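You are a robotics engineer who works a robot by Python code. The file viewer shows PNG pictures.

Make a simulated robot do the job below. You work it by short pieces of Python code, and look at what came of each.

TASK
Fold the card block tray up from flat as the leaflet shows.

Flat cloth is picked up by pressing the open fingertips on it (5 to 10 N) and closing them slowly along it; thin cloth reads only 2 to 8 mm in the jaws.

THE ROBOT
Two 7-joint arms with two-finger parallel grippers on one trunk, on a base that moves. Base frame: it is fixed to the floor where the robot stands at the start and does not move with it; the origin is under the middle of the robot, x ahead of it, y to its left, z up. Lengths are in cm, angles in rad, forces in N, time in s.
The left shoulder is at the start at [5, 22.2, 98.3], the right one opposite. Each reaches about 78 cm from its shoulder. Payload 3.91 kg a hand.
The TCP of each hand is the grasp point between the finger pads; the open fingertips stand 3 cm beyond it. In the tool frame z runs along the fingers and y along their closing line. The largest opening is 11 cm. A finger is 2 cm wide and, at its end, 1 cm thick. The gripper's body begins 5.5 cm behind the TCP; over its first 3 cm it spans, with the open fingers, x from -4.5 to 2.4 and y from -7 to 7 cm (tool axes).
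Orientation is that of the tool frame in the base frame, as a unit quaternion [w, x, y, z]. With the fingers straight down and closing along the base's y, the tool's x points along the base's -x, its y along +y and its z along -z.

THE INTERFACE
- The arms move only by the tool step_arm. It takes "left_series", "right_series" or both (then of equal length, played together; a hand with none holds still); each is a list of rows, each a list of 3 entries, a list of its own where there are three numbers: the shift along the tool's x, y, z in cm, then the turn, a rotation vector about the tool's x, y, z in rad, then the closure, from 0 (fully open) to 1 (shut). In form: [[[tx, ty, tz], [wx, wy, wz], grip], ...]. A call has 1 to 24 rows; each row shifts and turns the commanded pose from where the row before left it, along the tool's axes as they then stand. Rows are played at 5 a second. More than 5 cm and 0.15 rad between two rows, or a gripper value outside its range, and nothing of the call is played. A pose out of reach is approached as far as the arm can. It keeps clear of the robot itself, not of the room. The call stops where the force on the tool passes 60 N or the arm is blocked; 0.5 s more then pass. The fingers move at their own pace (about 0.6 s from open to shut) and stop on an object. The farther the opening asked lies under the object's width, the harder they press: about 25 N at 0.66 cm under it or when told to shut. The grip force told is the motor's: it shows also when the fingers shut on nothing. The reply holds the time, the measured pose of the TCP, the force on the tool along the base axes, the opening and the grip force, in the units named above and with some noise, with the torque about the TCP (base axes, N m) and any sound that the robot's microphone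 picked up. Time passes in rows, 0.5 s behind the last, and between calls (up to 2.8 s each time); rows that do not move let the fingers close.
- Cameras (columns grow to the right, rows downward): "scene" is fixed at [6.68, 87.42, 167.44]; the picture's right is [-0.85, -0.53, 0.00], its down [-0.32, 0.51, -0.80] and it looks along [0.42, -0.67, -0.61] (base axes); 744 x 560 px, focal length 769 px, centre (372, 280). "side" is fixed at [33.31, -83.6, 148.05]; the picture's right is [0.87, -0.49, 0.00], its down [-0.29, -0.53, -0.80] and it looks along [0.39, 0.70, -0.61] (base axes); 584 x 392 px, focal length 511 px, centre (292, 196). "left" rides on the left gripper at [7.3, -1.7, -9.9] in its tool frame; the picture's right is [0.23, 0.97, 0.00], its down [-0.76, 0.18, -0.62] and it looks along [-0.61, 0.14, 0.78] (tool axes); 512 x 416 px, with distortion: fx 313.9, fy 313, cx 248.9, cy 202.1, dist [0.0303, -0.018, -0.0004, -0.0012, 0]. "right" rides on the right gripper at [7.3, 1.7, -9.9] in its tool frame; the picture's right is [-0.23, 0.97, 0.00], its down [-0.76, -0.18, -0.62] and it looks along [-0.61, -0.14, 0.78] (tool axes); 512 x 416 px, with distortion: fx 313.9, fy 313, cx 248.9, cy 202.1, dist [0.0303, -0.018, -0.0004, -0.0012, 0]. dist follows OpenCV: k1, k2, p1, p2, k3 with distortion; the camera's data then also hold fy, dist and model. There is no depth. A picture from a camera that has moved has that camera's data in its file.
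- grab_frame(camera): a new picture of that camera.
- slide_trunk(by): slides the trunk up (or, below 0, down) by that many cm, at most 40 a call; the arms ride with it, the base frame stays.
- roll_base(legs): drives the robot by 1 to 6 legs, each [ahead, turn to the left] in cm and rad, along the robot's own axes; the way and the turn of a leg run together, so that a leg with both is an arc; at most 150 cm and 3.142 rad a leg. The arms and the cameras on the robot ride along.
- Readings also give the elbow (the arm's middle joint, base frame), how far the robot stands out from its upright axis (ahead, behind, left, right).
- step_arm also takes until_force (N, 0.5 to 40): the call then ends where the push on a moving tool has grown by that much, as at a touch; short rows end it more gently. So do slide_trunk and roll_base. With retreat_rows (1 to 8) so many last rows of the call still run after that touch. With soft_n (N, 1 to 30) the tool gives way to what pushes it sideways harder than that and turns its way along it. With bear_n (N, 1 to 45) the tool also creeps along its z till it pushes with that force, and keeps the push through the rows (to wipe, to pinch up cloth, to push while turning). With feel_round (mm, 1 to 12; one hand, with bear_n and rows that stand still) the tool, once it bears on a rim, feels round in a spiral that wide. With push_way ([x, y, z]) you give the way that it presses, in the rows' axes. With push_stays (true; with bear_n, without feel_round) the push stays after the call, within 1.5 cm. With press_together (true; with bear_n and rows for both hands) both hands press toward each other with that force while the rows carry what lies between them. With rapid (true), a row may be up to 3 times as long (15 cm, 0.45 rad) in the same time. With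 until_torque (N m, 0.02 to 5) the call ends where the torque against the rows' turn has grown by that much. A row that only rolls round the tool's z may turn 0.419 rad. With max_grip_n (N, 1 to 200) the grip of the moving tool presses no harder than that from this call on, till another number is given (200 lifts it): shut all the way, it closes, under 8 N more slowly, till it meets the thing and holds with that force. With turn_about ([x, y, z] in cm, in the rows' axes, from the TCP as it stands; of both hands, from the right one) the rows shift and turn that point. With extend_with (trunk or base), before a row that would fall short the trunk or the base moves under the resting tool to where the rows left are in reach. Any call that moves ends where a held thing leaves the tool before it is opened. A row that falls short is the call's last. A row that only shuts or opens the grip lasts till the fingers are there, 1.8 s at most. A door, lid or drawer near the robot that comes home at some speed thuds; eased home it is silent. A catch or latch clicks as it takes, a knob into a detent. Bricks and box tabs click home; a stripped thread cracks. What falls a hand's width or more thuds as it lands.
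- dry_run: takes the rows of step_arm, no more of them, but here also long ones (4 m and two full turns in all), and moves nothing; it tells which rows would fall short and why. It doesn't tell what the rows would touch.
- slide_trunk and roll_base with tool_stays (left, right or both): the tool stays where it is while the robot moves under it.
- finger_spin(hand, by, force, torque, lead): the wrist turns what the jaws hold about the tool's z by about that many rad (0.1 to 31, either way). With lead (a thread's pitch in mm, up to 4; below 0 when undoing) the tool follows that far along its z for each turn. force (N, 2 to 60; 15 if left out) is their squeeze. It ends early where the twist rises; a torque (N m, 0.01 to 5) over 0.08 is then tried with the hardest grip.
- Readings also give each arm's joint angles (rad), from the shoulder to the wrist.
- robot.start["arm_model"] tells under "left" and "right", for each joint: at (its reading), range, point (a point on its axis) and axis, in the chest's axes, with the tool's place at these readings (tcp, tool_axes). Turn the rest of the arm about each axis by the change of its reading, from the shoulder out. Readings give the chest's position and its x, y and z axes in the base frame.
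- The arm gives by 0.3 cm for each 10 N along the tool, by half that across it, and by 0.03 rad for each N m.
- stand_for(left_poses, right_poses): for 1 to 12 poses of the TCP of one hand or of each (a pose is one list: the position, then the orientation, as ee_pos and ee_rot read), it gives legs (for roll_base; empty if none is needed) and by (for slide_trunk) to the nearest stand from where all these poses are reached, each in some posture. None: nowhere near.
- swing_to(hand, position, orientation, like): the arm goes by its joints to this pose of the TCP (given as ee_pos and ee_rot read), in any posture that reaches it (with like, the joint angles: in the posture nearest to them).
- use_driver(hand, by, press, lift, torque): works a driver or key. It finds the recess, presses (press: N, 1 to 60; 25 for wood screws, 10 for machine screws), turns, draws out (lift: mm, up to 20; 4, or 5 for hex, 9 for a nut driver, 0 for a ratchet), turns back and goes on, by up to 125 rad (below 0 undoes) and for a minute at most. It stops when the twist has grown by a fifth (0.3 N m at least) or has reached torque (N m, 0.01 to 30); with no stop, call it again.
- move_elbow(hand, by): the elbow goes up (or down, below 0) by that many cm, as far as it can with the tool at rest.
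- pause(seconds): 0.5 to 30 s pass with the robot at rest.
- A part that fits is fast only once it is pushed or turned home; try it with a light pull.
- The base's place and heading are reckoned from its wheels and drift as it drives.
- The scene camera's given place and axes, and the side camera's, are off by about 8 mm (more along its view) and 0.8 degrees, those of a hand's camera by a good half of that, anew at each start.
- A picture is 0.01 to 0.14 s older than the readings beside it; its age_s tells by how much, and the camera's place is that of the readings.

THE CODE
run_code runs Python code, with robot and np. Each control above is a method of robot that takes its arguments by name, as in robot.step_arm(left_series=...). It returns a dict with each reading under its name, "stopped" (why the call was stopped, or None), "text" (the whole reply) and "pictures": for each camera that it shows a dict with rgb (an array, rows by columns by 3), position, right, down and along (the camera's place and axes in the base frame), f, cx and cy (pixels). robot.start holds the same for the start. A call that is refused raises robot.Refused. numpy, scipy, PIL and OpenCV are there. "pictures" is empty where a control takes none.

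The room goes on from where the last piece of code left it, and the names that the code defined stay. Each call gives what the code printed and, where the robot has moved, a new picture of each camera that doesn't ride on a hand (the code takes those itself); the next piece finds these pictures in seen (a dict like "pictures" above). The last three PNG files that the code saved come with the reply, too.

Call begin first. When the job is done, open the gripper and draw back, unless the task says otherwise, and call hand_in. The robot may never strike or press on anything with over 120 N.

Request:
begin()

```text
The code runs in /workdir/runs/start0.
t: 0.0
left_ee_pos: [35.37, 19.36, 104.0]
left_ee_rot: [0.0, 0.0, 1.0, 0.0]
left_ft_force: [-0.2, 0.5, 0.0]
left_moment: [-0.01, 0.01, -0.02]
left_grip_width: 11.01
left_finger_force: 0.0
left_joint angles: [2.108, 0.805, -1.381, 1.81, 2.115, -2.011, 1.168]
left_elbow: [23.87, 42.4, 110.02]
right_ee_pos: [38.95, -10.56, 108.68]
right_ee_rot: [-0.001, 0.002, 1.0, 0.001]
right_ft_force: [-0.6, -0.1, -0.2]
right_moment: [0.01, -0.02, -0.02]
right_grip_width: 11.01
right_finger_force: 0.1
right_joint angles: [2.185, 0.456, -1.424, 1.459, -1.021, 2.011, -1.97]
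right_elbow: [27.24, -33.54, 114.57]
trunk travel left (down, up): [-22.5, 25.7]
robot x, y, heading: [0.1, -0.26, 0.003]
stands out: [43.4, 29.3, 48.9, 40.2]
chest position: [0.02, 0.01, 98.29]
chest axes: [[1.0, 0.0, 0.0], [0.0, 1.0, 0.0], [0.0, 0.0, 1.0]]
at 0 s; pictures: scene, side
```

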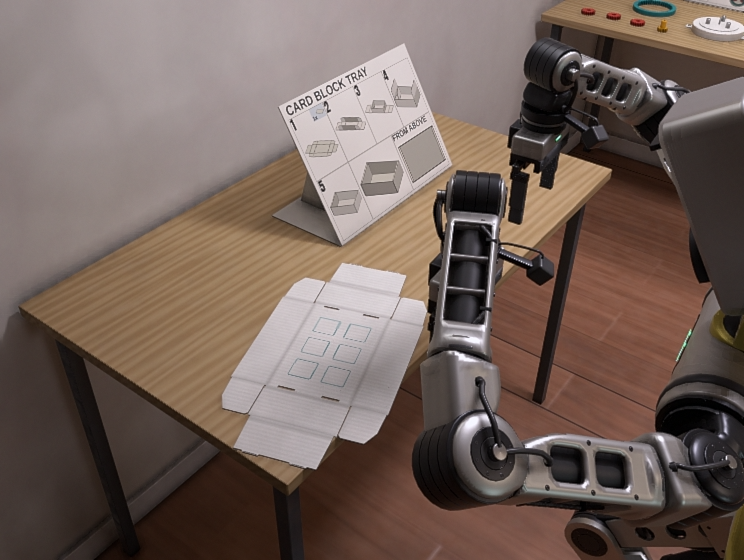

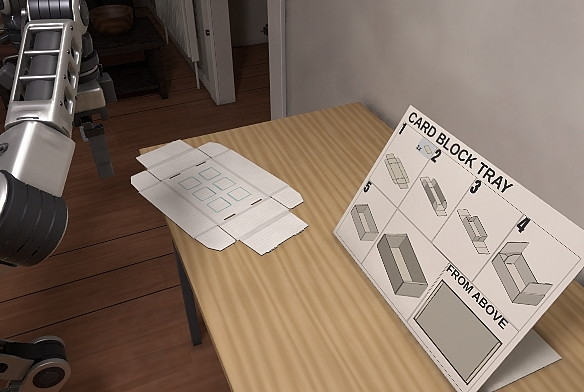

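```python
from PIL import Image
import cv2
print(robot.start.keys())
for k,v in robot.start.items():
    if k not in('pictures','text'): print(k,v)
P=robot.start['pictures']
for c in P:
    print(c,{k:v for k,v in P[c].items() if k!='rgb'})
im=Image.fromarray(P['scene']['rgb']).crop((260,30,470,260)).resize((1050,1150),Image.LANCZOS); im.save('a.png')
im=Image.fromarray(P['side']['rgb']).crop((320,95,584,392)).resize((1056,1188),Image.LANCZOS); im.save('b.png')
im=Image.fromarray(P['scene']['rgb']).crop((200,250,450,490)).resize((1000,960),Image.LANCZOS); im.save('c.png')
```

```text
dict_keys(['stopped', 'text', 't', 'left_ee_pos', 'left_ee_rot', 'left_ft_force', 'left_moment', 'left_grip_width', 'left_finger_force', 'left_joint angles', 'left_elbow', 'right_ee_pos', 'right_ee_rot', 'right_ft_force', 'right_moment', 'right_grip_width', 'right_finger_force', 'right_joint angles', 'right_elbow', 'trunk travel left (down, up)', 'robot x, y, heading', 'stands out', 'chest position', 'chest axes', 'pictures', 'arm_model'])
stopped None
t 0.0
left_ee_pos [35.37, 19.36, 104.0]
left_ee_rot [0.0, 0.0, 1.0, 0.0]
left_ft_force [-0.2, 0.5, 0.0]
left_moment [-0.01, 0.01, -0.02]
left_grip_width 11.01
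left_finger_force 0.0
left_joint angles [2.108, 0.805, -1.381, 1.81, 2.115, -2.011, 1.168]
left_elbow [23.87, 42.4, 110.02]
right_ee_pos [38.95, -10.56, 108.68]
right_ee_rot [-0.001, 0.002, 1.0, 0.001]
right_ft_force [-0.6, -0.1, -0.2]
right_moment [0.01, -0.02, -0.02]
right_grip_width 11.01
right_finger_force 0.1
right_joint angles [2.185, 0.456, -1.424, 1.459, -1.021, 2.011, -1.97]
right_elbow [27.24, -33.54, 114.57]
trunk travel left (down, up) [-22.5, 25.7]
robot x, y, heading [0.1, -0.26, 0.003]
stands out [43.4, 29.3, 48.9, 40.2]
chest position [0.02, 0.01, 98.29]
chest axes [[1.0, 0.0, 0.0], [0.0, 1.0, 0.0], [0.0, 0.0, 1.0]]
arm_model {'left': {'at': [2.10783, 0.80442, -1.38038, 1.81026, 2.11551, -2.0101, 1.16797], 'range': [[-1.15192, 2.96706], [-0.40143, 2.56563], [-2.56563, 2.56563], [0.03491, 2.51327], [-2.86234, 2.86234], [-2.00713, 2.00713], [-3.00197, 3.00197]], 'point': [[5.0, 15.78, 0.0], [5.0, 22.22, 0.0], [10.32, 28.66, 3.17], [23.76, 42.3, 11.61], [28.43, 35.71, 16.47], [35.39, 19.4, 24.8], [35.39, 19.4, 19.3]], 'axis': [[0.0, -1.0, 0.0], [-0.5115, 0.0, 0.8593], [-0.596, -0.7204, -0.3548], [0.6194, -0.1313, -0.774], [-0.3551, 0.8324, -0.4254], [-0.9198, -0.3924, 0.0], [0.0, 0.0001, 1.0]], 'slides': [False, False, False, False, False, False, False], 'tcp': [35.39, 19.4, 5.8], 'tool_axes': [[-1.0, -0.0003, 0.0], [-0.0003, 1.0, -0.0001], [0.0, -0.0001, -1.0]]}, 'right': {'at': [2.18515, 0.45623, -1.42506, 1.45857, -1.02049, 2.00992, -1.96995], 'range': [[-1.15192, 2.96706], [-0.40143, 2.56563], [-2.56563, 2.56563], [0.03491, 2.51327], [-2.86234, 2.86234], [-2.00713, 2.00713], [-3.00197, 3.00197]], 'point': [[5.0, -15.78, 0.0], [5.0, -22.22, 0.0], [11.55, -26.16, 4.62], [27.38, -33.56, 16.14], [32.02, -26.95, 21.01], [38.93, -10.64, 29.34], [38.93, -10.63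, 23.84]], 'axis': [[0.0, -1.0, 0.0], [0.5764, 0.0, -0.8171], [0.7335, -0.4406, 0.5175], [-0.6226, -0.1304, 0.7716], [0.3529, 0.8333, 0.4256], [-0.9209, 0.3897, 0.0004], [-0.0002, 0.0006, -1.0]], 'slides': [False, False, False, False, False, False, False], 'tcp': [38.93, -10.62, 10.34], 'tool_axes': [[-1.0, 0.0012, 0.0002], [0.0012, 1.0, 0.0006], [-0.0002, 0.0006, -1.0]]}}
scene {'position': array([  6.68,  87.42, 167.44]), 'right': array([-0.846 , -0.5332,  0.    ]), 'down': array([-0.323 ,  0.5125, -0.7957]), 'along': array([ 0.4243, -0.6731, -0.6058]), 'f': 769.3, 'cx': 372.0, 'cy': 280.0, 'age_s': 0.049}
right {'position': array([ 31.59,  -9.05, 118.36]), 'right': array([2.311e-01, 9.730e-01, 9.000e-04]), 'down': array([ 0.7612, -0.1814,  0.6225]), 'along': array([ 0.6059, -0.1432, -0.7826]), 'f': 313.9, 'cx': 248.9, 'cy': 202.1, 'fy': 313.0, 'dist': array([ 0.0303, -0.018 , -0.0004, -0.0012,  0.    ]), 'model': 'radial', 'age_s': 0.028}
left {'position': array([ 27.91,  17.71, 113.87]), 'right': array([-2.292e-01,  9.734e-01, -4.000e-04]), 'down': array([0.7611, 0.1795, 0.6232]), 'along': array([ 0.6067,  0.1425, -0.7821]), 'f': 313.9, 'cx': 248.9, 'cy': 202.1, 'fy': 313.0, 'dist': array([ 0.0303, -0.018 , -0.0004, -0.0012,  0.    ]), 'model': 'radial', 'age_s': 0.02}
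side {'position': array([ 33.31, -83.6 , 148.05]), 'right': array([ 0.8742, -0.4856,  0.    ]), 'down': array([-0.2944, -0.53  , -0.7953]), 'along': array([ 0.3862,  0.6952, -0.6063]), 'f': 511.0, 'cx': 292.0, 'cy': 196.0, 'age_s': 0.101}
at 0 s; pictures: a.png, b.png, c.png
```

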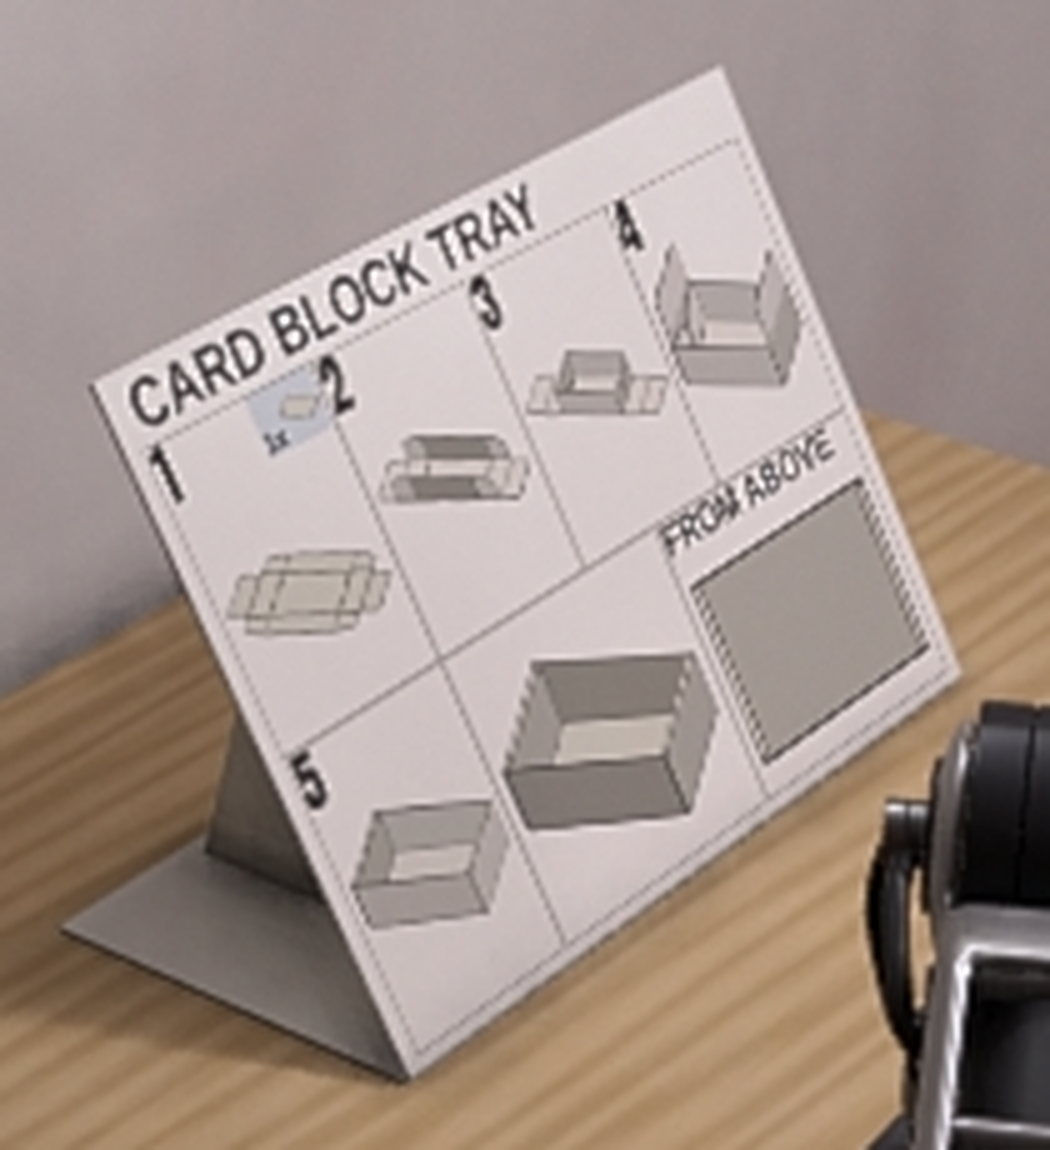

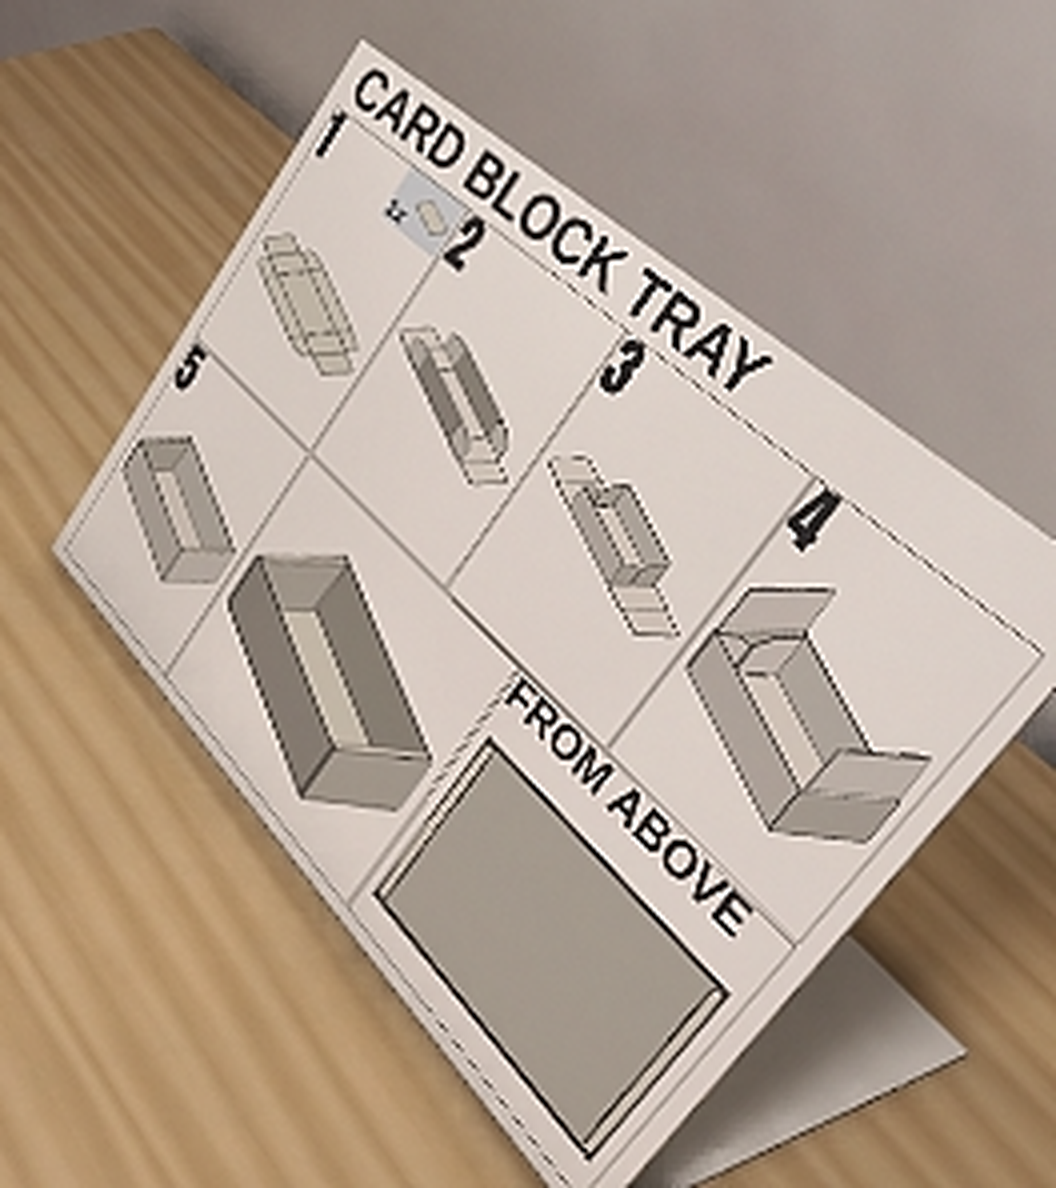

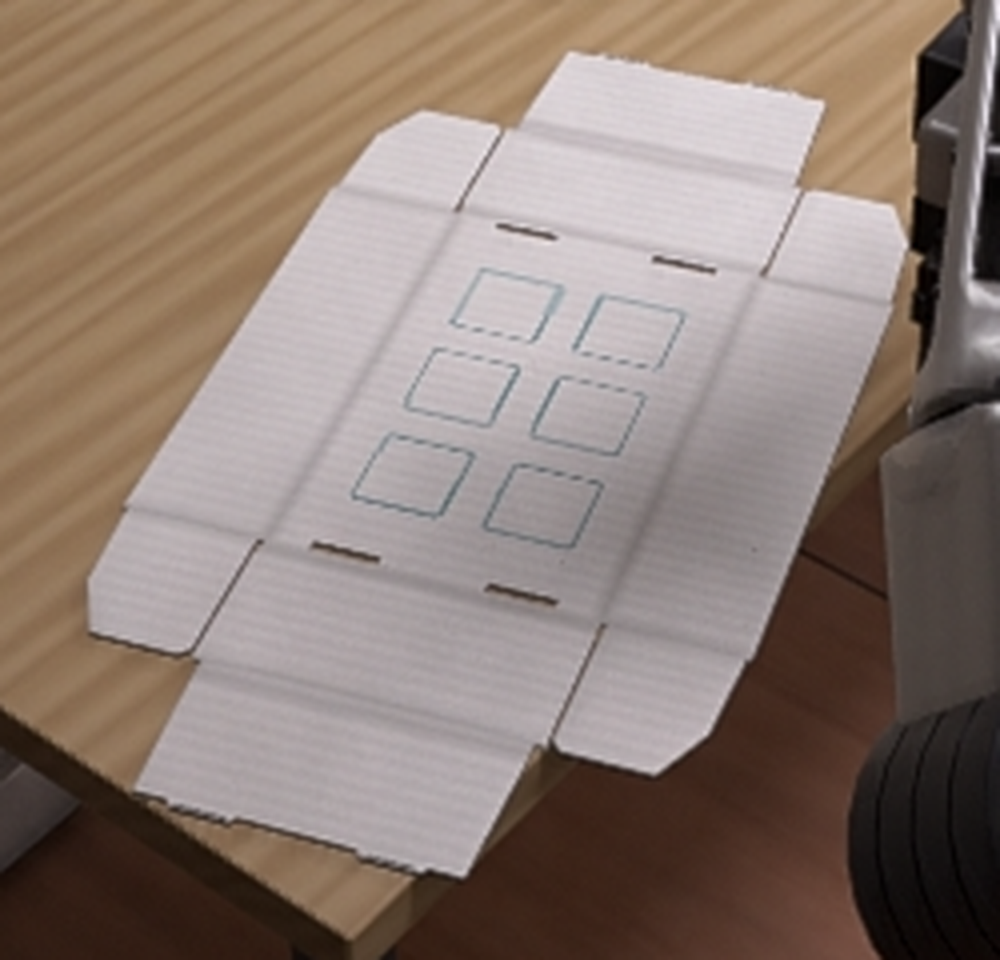

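```python
from scipy.spatial.transform import Rotation as Rot
def show(pic,name,scale=2,crop=None):
    im=Image.fromarray(pic['rgb'])
    if crop: im=im.crop(crop)
    im=im.resize((int(im.width*scale),int(im.height*scale)),Image.LANCZOS); im.save(name)
def ray(pic,u,v):
    fx=pic['f']; fy=pic.get('fy',fx)
    if 'dist' in pic:
        K=np.array([[fx,0,pic['cx']],[0,fy,pic['cy']],[0,0,1.]])
        x,y=cv2.undistortPoints(np.array([[[u,v]]],float),K,np.array(pic['dist']))[0,0]
    else:
        x=(u-pic['cx'])/fx; y=(v-pic['cy'])/fy
    d=x*np.array(pic['right'])+y*np.array(pic['down'])+np.array(pic['along'])
    return np.array(pic['position'],float),d/np.linalg.norm(d)
def onz(pic,u,v,z):
    o,d=ray(pic,u,v); return o+d*(z-o[2])/d[2]
def proj(pic,p):
    q=np.atleast_2d(p)-np.array(pic['position'])
    X=np.stack([q@pic['right'],q@pic['down'],q@pic['along']],1)
    fx=pic['f']; fy=pic.get('fy',fx)
    K=np.array([[fx,0,pic['cx']],[0,fy,pic['cy']],[0,0,1.]])
    return cv2.projectPoints(X,np.zeros(3),np.zeros(3),K,np.array(pic.get('dist',np.zeros(5)),float))[0][:,0]
def tri(obs):
    A=np.zeros((3,3));b=np.zeros(3)
    rs=[ray(*o) for o in obs]
    for o,d in rs:
        M=np.eye(3)-np.outer(d,d);A+=M;b+=M@o
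    p=np.linalg.solve(A,b)
    return p,[round(float(np.linalg.norm(np.cross(p-o,d))),2) for o,d in rs]
np.set_printoptions(precision=2,suppress=True,linewidth=150)
show(P['left'],'a.png');show(P['right'],'b.png')
show(P['side'],'c.png',5,(120,125,320,265))
```

```text
at 0 s; pictures: a.png, b.png, c.png
```

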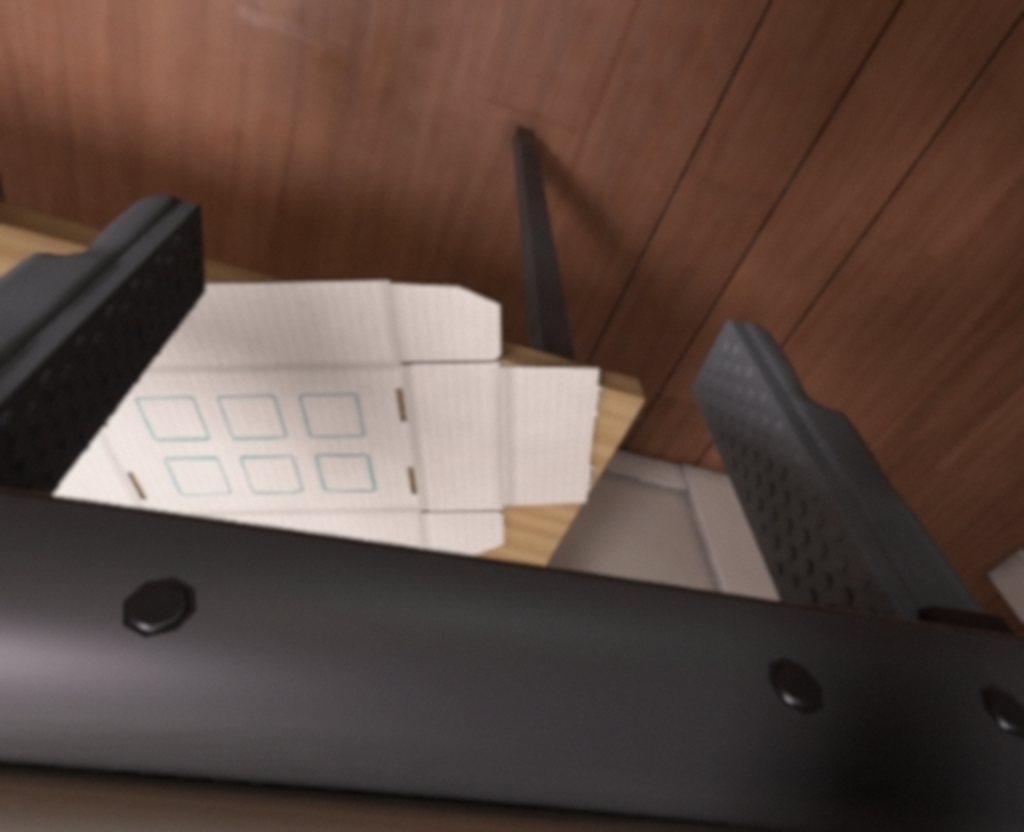

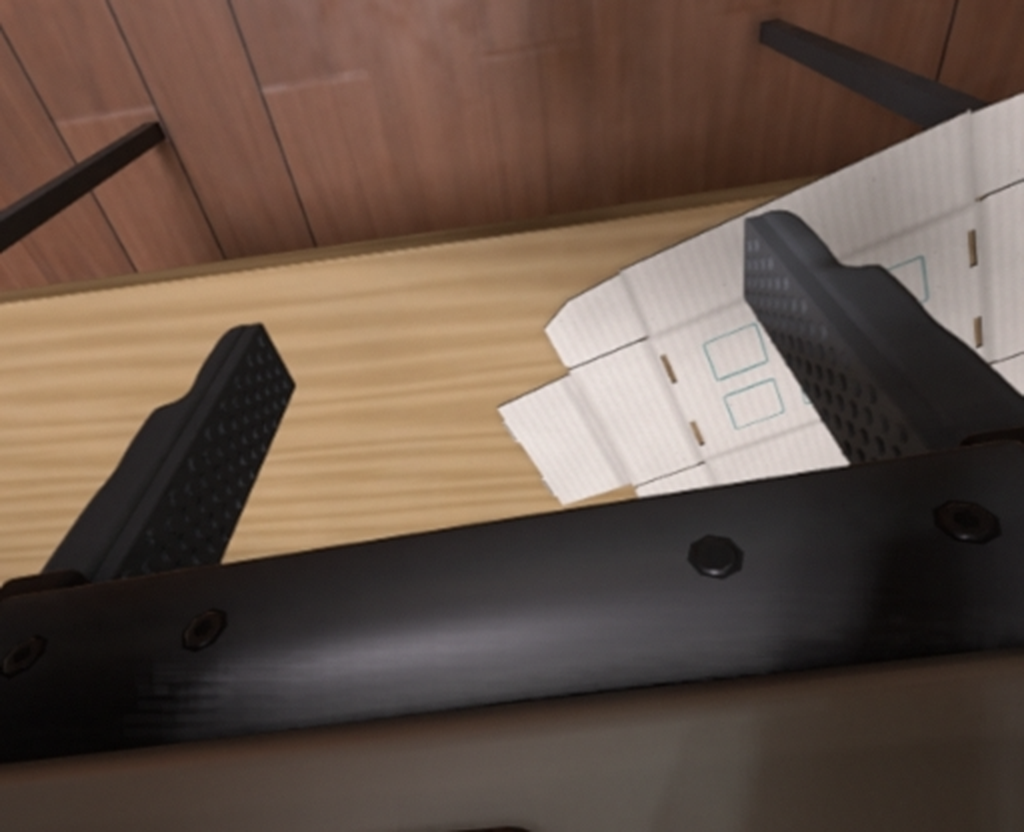

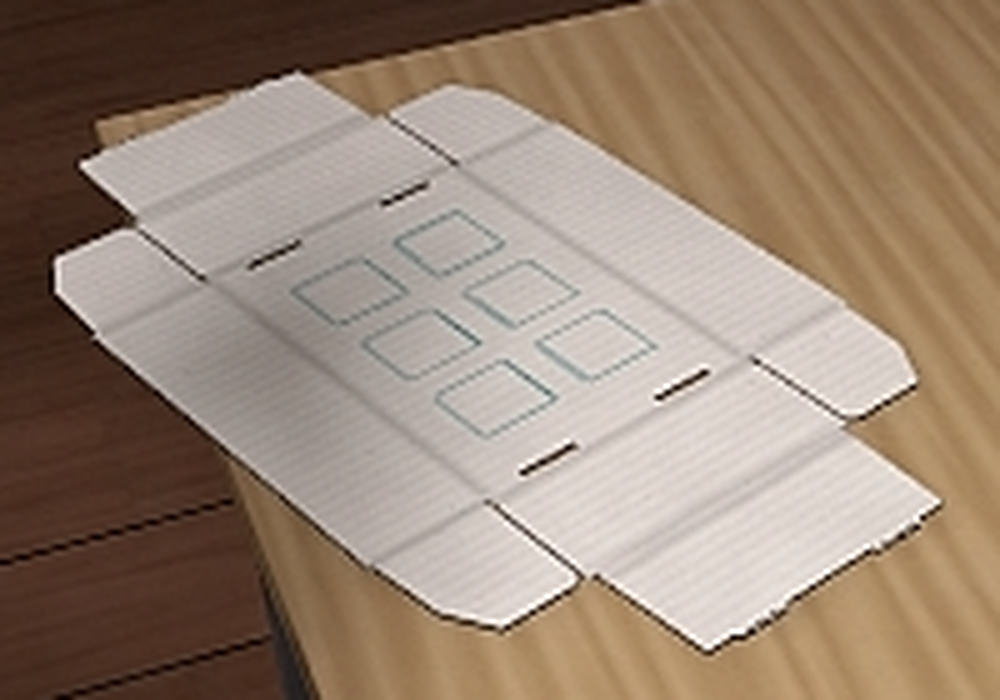

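```python
def sc(u,v): return (P['scene'],200+(u+.5)/4-.5,250+(v+.5)/4-.5)
def sd(u,v): return (P['side'],120+(u+.5)/5-.5,125+(v+.5)/5-.5)
def lf(u,v): return (P['left'],(u+.5)/2-.5,(v+.5)/2-.5)
def rt(u,v): return (P['right'],(u+.5)/2-.5,(v+.5)/2-.5)
pts={'b_RF':[sc(459,209),sd(750,358),rt(704,463)],
'b_RN':[sc(763,276),sd(487,501),rt(646,338)],
'b_LF':[sc(261,541),sd(457,163),lf(423,511)],
'b_LN':[sc(602,624),sd(205,280),lf(403,362),rt(978,198)],
'f_RF':[sc(570,52),sd(942,502),rt(563,504)],
'f_RN':[sc(825,101),sd(708,650),rt(498,408)],
'f_LF':[sc(135,790),sd(300,72),lf(587,501)],
'f_LN':[sc(467,875),sd(80,163),lf(599,368)],
'w_RN':[sc(893,302),sd(372,567),rt(620,271)],
'w_LN':[sc(752,660),sd(96,337),lf(389,280),rt(970,110)],
'w_RF':[sc(333,187),sd(845,302)],
'w_LF':[sc(124,509),sd(552,122)],
'tab_corner':[sc(352,940),sd(97,124),lf(643,397)],
}
for k,o in pts.items():
    print(k,*tri(o),[onz(*x,75.2)[:2] for x in o])
for uv in [(20,308),(288,486),(611,170),(442,115),(341,245),(453,166),(272,215)]:
    print(uv,onz(P['scene'],*uv,75))
```

```text
b_RF [74.05 -0.29 77.83] [0.69, 0.43, 0.29] [array([76.91, -3.38]), array([75.07,  2.42]), array([76.41,  0.37])]
b_RN [59.73 -3.96 77.77] [0.7, 0.35, 0.36] [array([62.08, -6.87]), array([60.31, -1.19]), array([61.05, -3.72])]
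b_LF [68.56 20.99 77.87] [0.54, 0.49, 0.28] [array([71.  , 19.11]), array([69.34, 24.81]), array([71.55, 20.93])]
b_LN [53.98 17.46 77.81] [0.83, 0.16, 0.55, 0.59] [array([56.28, 15.43]), array([54.61, 20.99]), array([55.56, 16.9 ]), array([54.91, 19.53])]
f_RF [ 76.58 -13.32  77.81] [0.72, 0.4, 0.33] [array([ 79.56, -16.77]), array([ 77.69, -10.92]), array([ 78.95, -13.58])]
f_RN [ 63.87 -16.62  77.8 ] [0.76, 0.34, 0.43] [array([ 66.46, -20.1 ]), array([ 64.62, -14.28]), array([ 65.36, -17.06])]
f_LF [64.54 33.9  77.65] [0.47, 0.36, 0.12] [array([66.69, 32.26]), array([65.22, 37.6 ]), array([66.86, 35.04])]
f_LN [51.64 30.51 77.64] [0.55, 0.15, 0.41] [array([53.5 , 28.77]), array([52.12, 34.38]), array([52.73, 31.32])]
w_RN [53.87 -5.41 77.74] [0.75, 0.23, 0.54] [array([56.08, -8.47]), array([54.39, -2.82]), array([54.63, -5.1 ])]
w_LN [48.11 15.75 77.66] [0.78, 0.15, 0.64, 0.62] [array([50.09, 13.85]), array([48.66, 18.98]), array([49.05, 15.06]), array([48.66, 17.74])]
w_RF [80.05  1.38 77.89] [0.58, 0.58] [array([83.03, -1.51]), array([81.13,  4.17])]
w_LF [74.45 22.76 77.77] [0.56, 0.56] [array([77.11, 20.71]), array([75.29, 26.1 ])]
tab_corner [53.67 34.73 77.1 ] [0.58, 0.25, 0.34] [array([55.33, 33.45]), array([53.96, 37.72]), array([54.57, 35.56])]
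(20, 308) [123.13  27.64  75.  ]
(288, 486) [55.24 33.5  75.  ]
(611, 170) [ 45.69 -83.93  75.  ]
(442, 115) [ 95.18 -89.23  75.  ]
(341, 245) [ 83.46 -22.11  75.  ]
(453, 166) [ 79.26 -65.14  75.  ]
(272, 215) [103.07 -23.65  75.  ]
at 0 s; pictures: none, as the robot has not moved
```

```python
for uv in [(20,308),(288,486),(611,170),(442,115),(341,245),(453,166),(272,215)]:
    print(uv,onz(P['scene'],*uv,77.5))
print(tri([(P['scene'],588,538),(P['side'],22,368)]))
S={'last':robot.start}
def q2R(q): return Rot.from_quat([q[1],q[2],q[3],q[0]]).as_matrix()
def R2q(R):
    q=Rot.from_matrix(R).as_quat(); return [float(q[3]),float(q[0]),float(q[1]),float(q[2])]
def meas(h,r=None):
    r=r or S['last']; return np.array(r[h+'_ee_pos'],float),q2R(r[h+'_ee_rot'])
CMD={h:meas(h) for h in('left','right')}
GR={'left':0.0,'right':0.0}
def sync(h=None):
    for k in ([h] if h else ['left','right']): CMD[k]=meas(k)
def Rz(a): return Rot.from_euler('z',a,degrees=True).as_matrix()
def Rax(ax,a): 
    ax=np.array(ax,float); return Rot.from_rotvec(ax/np.linalg.norm(ax)*np.radians(a)).as_matrix()
RD=np.diag([-1.,1,-1])
def down(yaw): return Rz(yaw)@RD
def pl(p,R): return [float(x) for x in p]+R2q(R)
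for p in [(64,8,81),(80,5,81),(48,10,75)]:
    print(p,robot.stand_for(left_poses=[pl(p,down(0))],right_poses=[pl(p,down(0))])['text'])
```

```text
(20, 308) [119.98  29.26  77.5 ]
(288, 486) [53.93 34.96 77.5 ]
(611, 170) [ 44.64 -79.3   77.5 ]
(442, 115) [ 92.79 -84.45  77.5 ]
(341, 245) [ 81.38 -19.15  77.5 ]
(453, 166) [ 77.3  -61.01  77.5 ]
(272, 215) [100.46 -20.64  77.5 ]
(array([15.61,  1.28, 52.36]), [1.45, 1.45])
(64, 8, 81) legs: [[0.0, 0.321], [23.72, 0.0], [0.0, -0.321]]
by: 0.0
(80, 5, 81) legs: [[37.5, 0.0]]
by: -10.0
(48, 10, 75) legs: [[0.0, 0.785], [10.61, 0.0], [0.0, -0.785]]
by: 0.0
at 0 s; pictures: scene, side
```

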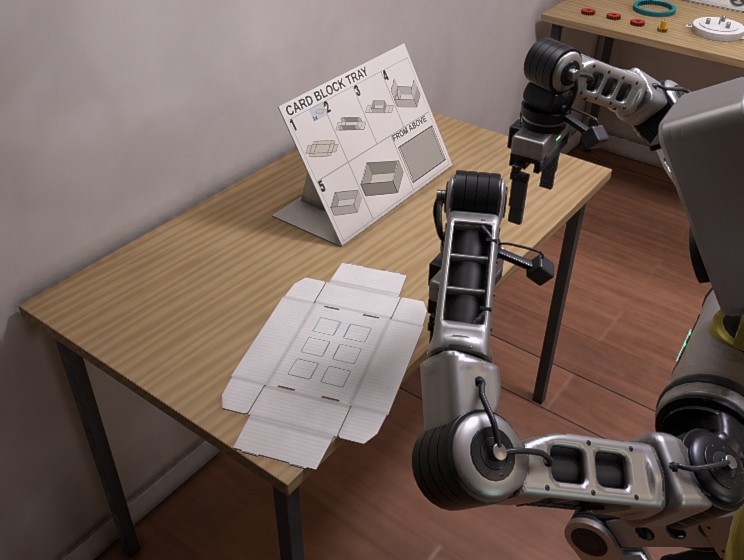

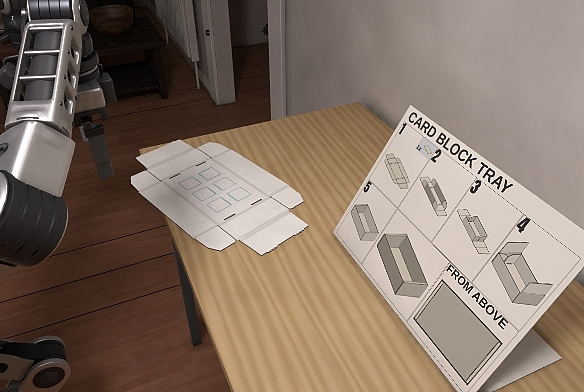

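```python
from scipy.spatial.transform import Slerp
def rep(r,hs=('left','right')):
    s='t %.1f stop=%s'%(r['t'],r['stopped'])
    for h in hs:
        s+='\n  %s p%s F%s M%s w%.2f gf%.1f'%(h[0],np.array(r[h+'_ee_pos']),np.array(r[h+'_ft_force']),np.array(r[h+'_moment']),r[h+'_grip_width'],r[h+'_finger_force'])
    for l in r['text'].split('\n'):
        key=l.split(':')[0]
        if key not in robot.start and l.strip(): s+='\n  >> '+l
    print(s)
def path_rows(h,wps,n_list,start=None):
    # wps: list of (p,R,grip); n_list rows for each segment
    p0,R0=start or CMD[h]; rows=[]
    for (p1,R1,g),n in zip(wps,n_list):
        p1=np.array(p1,float)
        rv=Rot.from_matrix(R0.T@R1).as_rotvec()
        pa,Ra=p0,R0
        for i in range(1,n+1):
            pb=p0+(p1-p0)*i/n; Rb=R0@Rot.from_rotvec(rv*i/n).as_matrix()
            rows.append(([[float(x) for x in Ra.T@(pb-pa)],[float(x) for x in Rot.from_matrix(Ra.T@Rb).as_rotvec()],float(g)],pb,Rb))
            pa,Ra=pb,Rb
        p0,R0=p1,R1
    return rows
def norm_wps(h,w):
    if w is None: return None
    if isinstance(w,tuple): w=[w]
    out=[];p,R=CMD[h];g=GR[h]
    for x in w:
        x=tuple(x)+(None,)*(3-len(x))
        p=p if x[0] is None else np.array(x[0],float); R=R if x[1] is None else x[1]; g=g if x[2] is None else x[2]
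        out.append((p,R,g))
    return out
def plan(left=None,right=None,v=2.5,w=0.12):
    W={h:norm_wps(h,x) for h,x in(('left',left),('right',right)) if x is not None}
    m=max(len(x) for x in W.values())
    for h in W: W[h]=W[h]+[W[h][-1]]*(m-len(W[h]))
    ns=[]
    for i in range(m):
        n=1
        for h in W:
            a=CMD[h] if i==0 else W[h][i-1]; b=W[h][i]
            n=max(n,int(np.ceil(np.linalg.norm(b[0]-a[0])/v-1e-6)),int(np.ceil(np.linalg.norm(Rot.from_matrix(a[1].T@b[1]).as_rotvec())/w-1e-6)))
        ns.append(n)
    return {h:path_rows(h,W[h],ns) for h in W}
def mv(left=None,right=None,v=2.5,w=0.12,hold=0,quiet=False,**kw):
    RW=plan(left,right,v,w)
    for h in RW:
        l=RW[h][-1]; RW[h]+= [([[0,0,0],[0,0,0],l[0][2]],l[1],l[2])]*hold
    N=len(next(iter(RW.values())))
    for i in range(0,N,24):
        r=robot.step_arm(**{h+'_series':[x[0] for x in RW[h][i:i+24]] for h in RW},**kw); S['last']=r
        for h in RW:
            l=RW[h][min(i+24,N)-1]; CMD[h]=(l[1],l[2]); GR[h]=l[0][2]
        if r['stopped'] or 'bear_n' in kw:
            for h in RW: sync(h)
        if r['stopped']: break
    for h in RW:
        e=meas(h)[0]-CMD[h][0]; ea=np.linalg.norm(Rot.from_matrix(meas(h)[1].T@CMD[h][1]).as_rotvec())
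        if np.linalg.norm(e)>0.3 or ea>0.03: print('  !! dev',h,e,round(ea,3))
    if not quiet or r['stopped']: rep(r,list(RW))
    return r
def dry(left=None,right=None):
    RW=plan(left,right,v=30,w=0.6)
    r=robot.dry_run(**{h+'_series':[x[0] for x in RW[h]] for h in RW}); print(r['text']); return r
def grab(c):
    return robot.grab_frame(camera=c)['pictures'][c]
r=robot.roll_base(legs=[[0,0.2],[22,0],[0,-0.2]]); S['last']=r; sync(); print(r['text'])
```

```text
t: 3.3
left_ee_pos: [56.43, 24.22, 104.11]
left_ee_rot: [0.0, -0.005, 1.0, 0.0]
left_ft_force: [-0.5, 0.5, 0.4]
left_moment: [0.0, 0.0, 0.0]
left_grip_width: 11.01
left_finger_force: 0.0
left_joint angles: [2.107, 0.805, -1.379, 1.81, 2.115, -2.011, 1.169]
left_elbow: [44.68, 47.29, 109.77]
right_ee_pos: [60.32, -5.74, 108.6]
right_ee_rot: [0.0, -0.004, 1.0, 0.0]
right_ft_force: [-0.2, 0.6, 0.4]
right_moment: [0.0, 0.0, 0.01]
right_grip_width: 11.01
right_finger_force: 0.1
right_joint angles: [2.185, 0.457, -1.424, 1.461, -1.021, 2.011, -1.969]
right_elbow: [48.75, -28.7, 114.29]
trunk travel left (down, up): [-22.5, 25.7]
robot x, y, heading: [20.89, 4.43, 0.011]
stands out: [43.4, 29.3, 48.9, 40.2]
chest position: [21.32, 4.42, 98.25]
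chest axes: [[1.0, 0.01, 0.0], [-0.01, 1.0, -0.0001], [0.0, 0.0001, 1.0]]
at 3 s; pictures: scene, side
```

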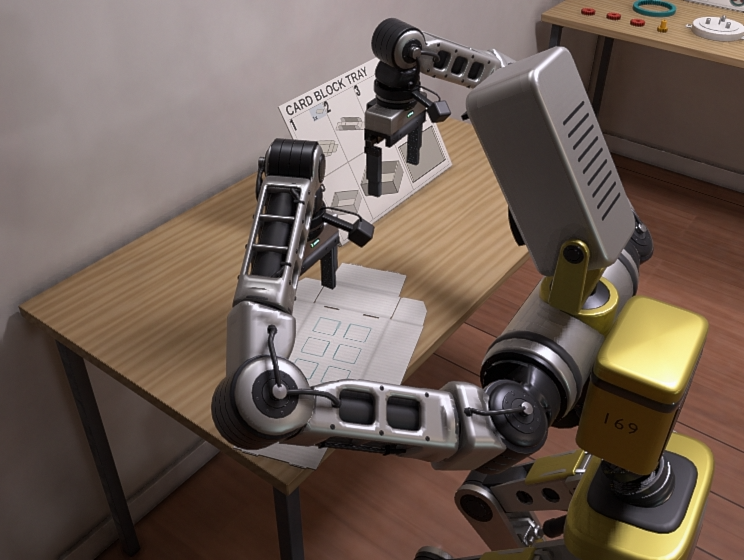

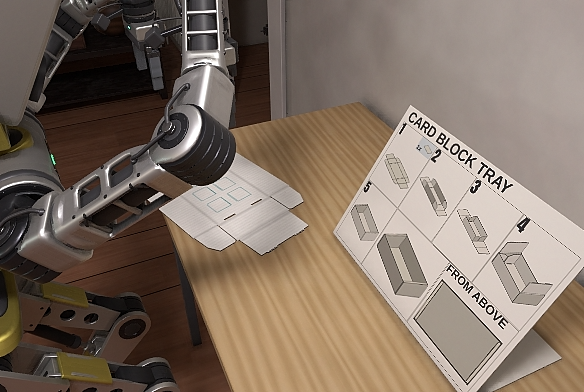

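```python
from scipy.optimize import least_squares
AM=robot.start['arm_model']
def fk(h,q,full=False,r=None):
    r=r or S['last']
    m=AM[h];R=np.eye(3);t=np.zeros(3);pts=[]
    for i in range(7):
        ax=np.array(m['axis'][i]);ax=ax/np.linalg.norm(ax);pt=np.array(m['point'][i])
        pts.append(R@pt+t)
        Ri=Rot.from_rotvec(ax*(q[i]-m['at'][i])).as_matrix()
        t=R@(pt-Ri@pt)+t;R=R@Ri
    p=R@np.array(m['tcp'])+t;Rt=R@np.array(m['tool_axes']).T
    C=np.array(r['chest axes']).T;c=np.array(r['chest position'])
    if full: return C@p+c,C@Rt,[C@x+c for x in pts]
    return C@p+c,C@Rt
def ik(h,p,R,q0=None,r=None):
    rg=np.array(AM[h]['range']);q0=np.clip(np.array(q0 if q0 is not None else S['last'][h+'_joint angles']),rg[:,0]+.02,rg[:,1]-.02)
    def f(q):
        a,b=fk(h,q,r=r);return np.r_[a-p,20*Rot.from_matrix(b.T@R).as_rotvec(),0.05*(q-q0)]
    s=least_squares(f,q0,bounds=(rg[:,0]+.01,rg[:,1]-.01),max_nfev=60)
    return s.x,float(np.linalg.norm(s.fun[:6]))
for h in('left','right'):
    print(fk(h,S['last'][h+'_joint angles'],True))
r=robot.slide_trunk(by=8,tool_stays='both');S['last']=r;sync();print(r['text'])
L1=grab('left');R1=grab('right');show(L1,'a.png');show(R1,'b.png')
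```

```text
(array([ 56.52,  24.2 , 104.06]), array([[-1.  , -0.01,  0.  ],
       [-0.01,  1.  , -0.  ],
       [-0.  , -0.  , -1.  ]]), [array([26.16, 20.25, 98.25]), array([26.1 , 26.69, 98.25]), array([ 31.35,  33.19, 101.41]), array([ 44.65,  46.97, 109.84]), array([ 49.39,  40.44, 114.71]), array([ 56.52,  24.21, 123.06]), array([ 56.52,  24.21, 117.56])])
(array([ 60.31,  -5.83, 108.58]), array([[-1.  , -0.01,  0.  ],
       [-0.01,  1.  , -0.  ],
       [-0.  , -0.  , -1.  ]]), [array([ 26.48, -11.31,  98.25]), array([ 26.54, -17.75,  98.25]), array([ 33.13, -21.63, 102.87]), array([ 49.03, -28.89, 114.39]), array([ 53.59, -22.22, 119.26]), array([ 60.3 ,  -5.83, 127.58]), array([ 60.3 ,  -5.82, 122.08])])
t: 5.2
left_ee_pos: [56.41, 24.19, 104.06]
left_ee_rot: [0.0, -0.005, 1.0, 0.0]
left_ft_force: [-0.2, -0.1, 0.4]
left_moment: [-0.01, 0.01, 0.02]
left_grip_width: 11.01
left_finger_force: 0.0
left_joint angles: [1.967, 0.897, -1.44, 2.011, 1.995, -1.85, 1.192]
left_elbow: [44.56, 48.81, 114.47]
right_ee_pos: [60.36, -5.85, 108.56]
right_ee_rot: [0.0, -0.004, 1.0, 0.0]
right_ft_force: [-0.5, 0.3, 1.0]
right_moment: [0.02, -0.02, 0.02]
right_grip_width: 11.01
right_finger_force: 0.2
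right_joint angles: [2.056, 0.548, -1.473, 1.698, -1.1, 1.85, -1.901]
right_elbow: [49.94, -31.45, 118.71]
trunk travel left (down, up): [-30.5, 17.7]
robot x, y, heading: [20.89, 4.43, 0.011]
stands out: [43.4, 29.3, 50.5, 42.2]
chest position: [21.31, 4.54, 106.34]
chest axes: [[1.0, 0.0097, 0.0], [-0.0097, 1.0, 0.0], [0.0, 0.0, 1.0]]
at 5 s; pictures: scene, side, a.png, b.png
```

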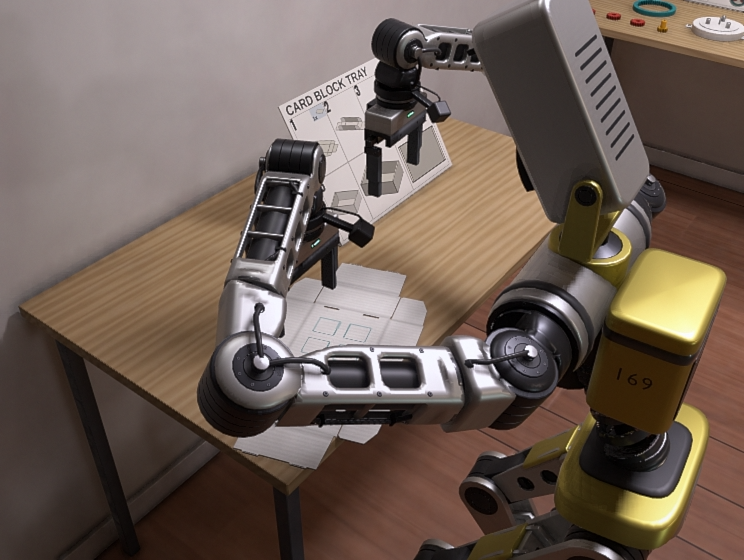

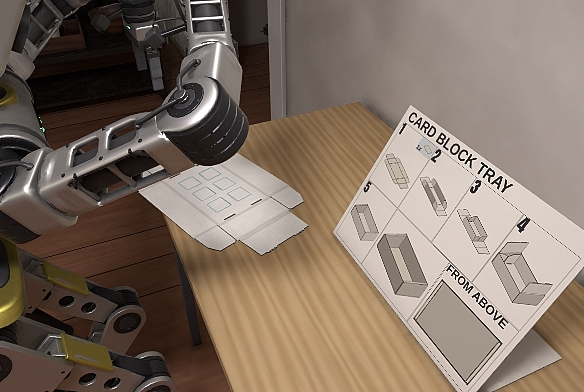

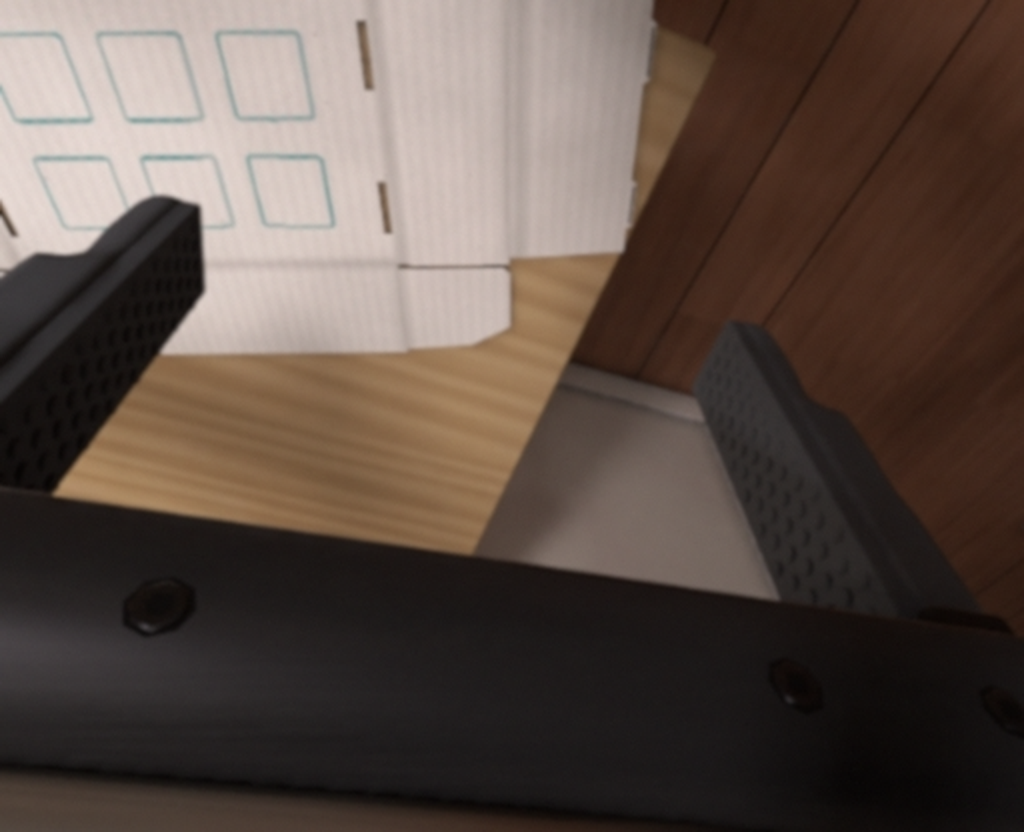

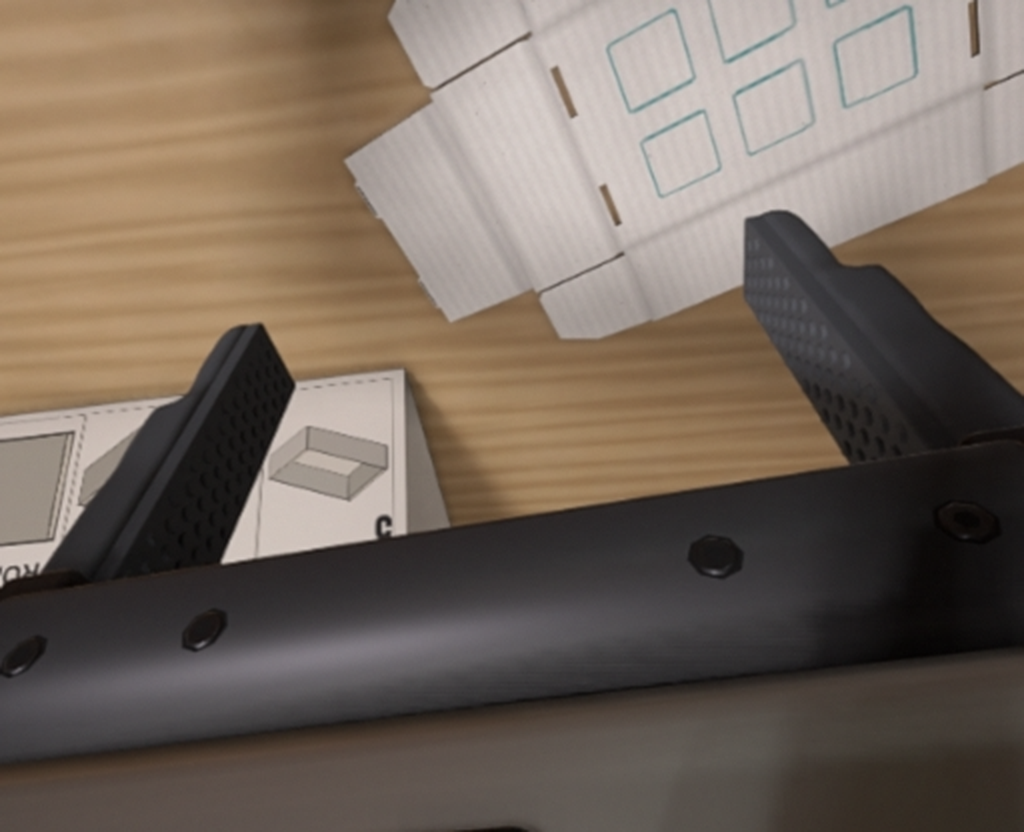

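```python
Rl=Rz(-5)@Rax([0,1,0],-40)@RD
print(Rl[:,2])
dry(right=((60,-38,104),Rl))
mv(right=[((58,-20,106),down(0)),((60,-38,104),Rl)])
R2=grab('right');Image.fromarray(R2['rgb'][::-1,::-1]).resize((1280,1040),Image.LANCZOS).save('a.png')
```

```text
[ 0.64 -0.06 -0.77]
every row is in reach
t 8.5 stop=None
  r p[ 60.21 -38.   103.98] F[-0.5  0.4  0.2] M[-0.03  0.   -0.01] w11.01 gf0.1
  >> right joints allow a turn about the tool's z of: [5.585, -0.349]
at 8 s; pictures: scene, side, a.png
```

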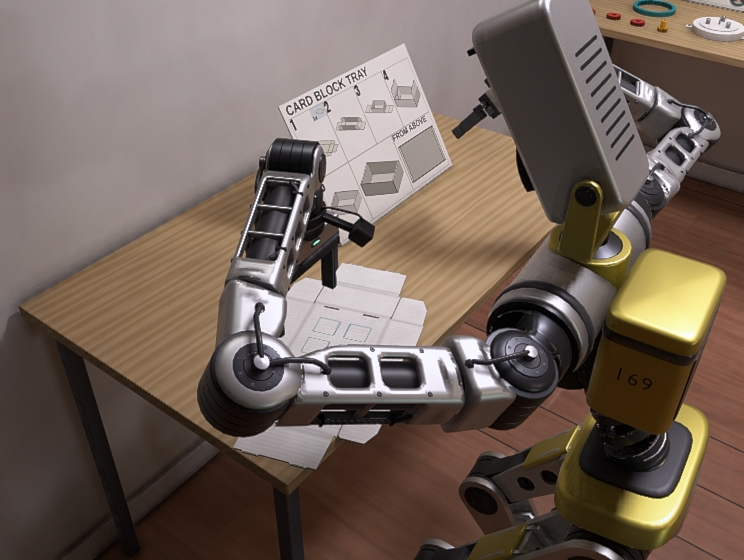

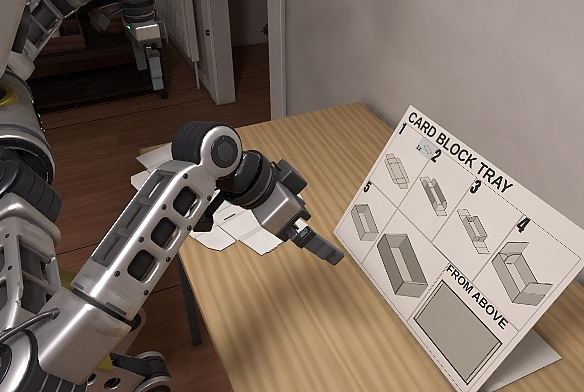

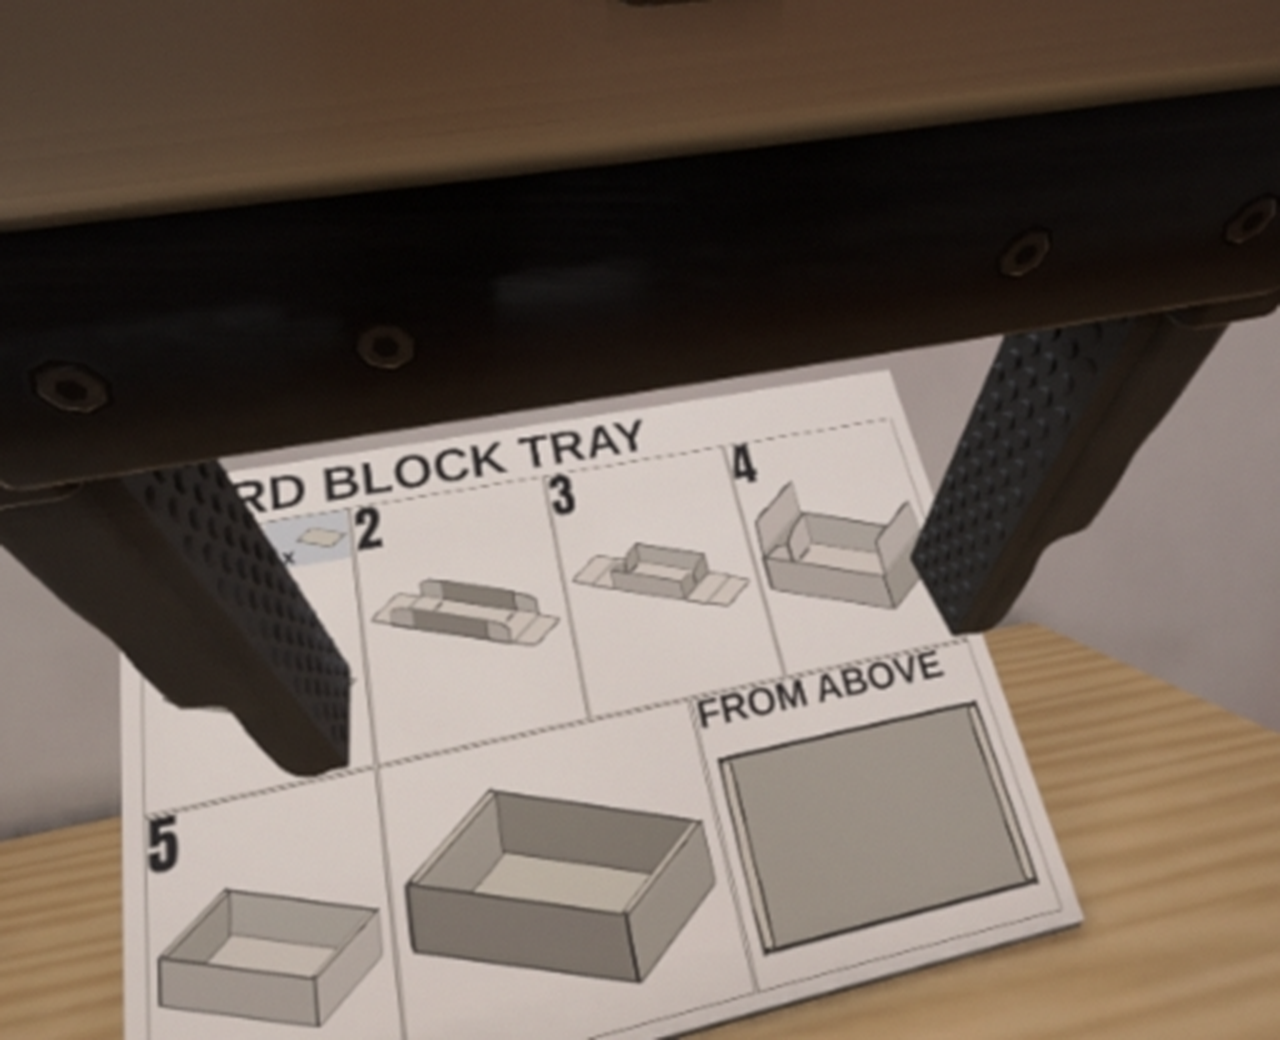

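```python
mv(right=((54,-20,106),down(0)))
q=np.array(S['last']['right_joint angles']);print(q)
like=q.copy();like[4]+=np.pi;like[5]*=-1;like[6]+=np.pi
print(like,ik('right',np.array([54,-20,106.]),down(0),like))
try:
    r=robot.swing_to(hand='right',position=[54,-20,106],orientation=R2q(down(0)),like=[float(x) for x in like]);S['last']=r;sync();print(r['text'])
except robot.Refused as e: print(e)
```

```text
t 10.5 stop=None
  r p[ 53.96 -20.12 106.15] F[0.8 0.3 0. ] M[ 0.03 -0.02 -0.04] w11.01 gf0.0
  >> right joints allow a turn about the tool's z of: [5.236, -0.873]
[ 2.08  1.09 -1.46  2.07 -1.07  1.93 -2.04]
[ 2.08  1.09 -1.46  2.07  2.07 -1.93  1.1 ] (array([ 2.07,  1.09, -1.46,  2.07,  2.07, -1.93,  1.1 ]), 1.1451816690285744e-06)
t: 15.8
left_ee_pos: [56.41, 24.2, 104.11]
left_ee_rot: [0.0, -0.005, 1.0, 0.0]
left_ft_force: [0.7, 0.4, -0.1]
left_moment: [0.01, 0.01, 0.02]
left_grip_width: 11.01
left_finger_force: 0.2
left_joint angles: [1.965, 0.897, -1.442, 2.011, 1.995, -1.85, 1.192]
left_elbow: [44.52, 49.06, 114.63]
right_ee_pos: [54.0, -20.02, 105.9]
right_ee_rot: [0.002, 0.003, 1.0, -0.001]
right_ft_force: [-0.2, 0.2, -0.1]
right_moment: [-0.05, 0.02, -0.01]
right_grip_width: 11.01
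right_finger_force: 0.2
right_joint angles: [2.091, 1.089, -1.48, 2.077, 2.068, -1.92, 1.103]
right_elbow: [40.2, -42.8, 114.3]
trunk travel left (down, up): [-30.5, 17.7]
robot x, y, heading: [20.89, 4.43, 0.011]
stands out: [39.8, 29.3, 50.5, 54.0]
chest position: [21.26, 4.49, 106.42]
chest axes: [[1.0, 0.0097, 0.0], [-0.0097, 1.0, -0.0001], [0.0, 0.0001, 1.0]]
at 16 s; pictures: scene, side
```

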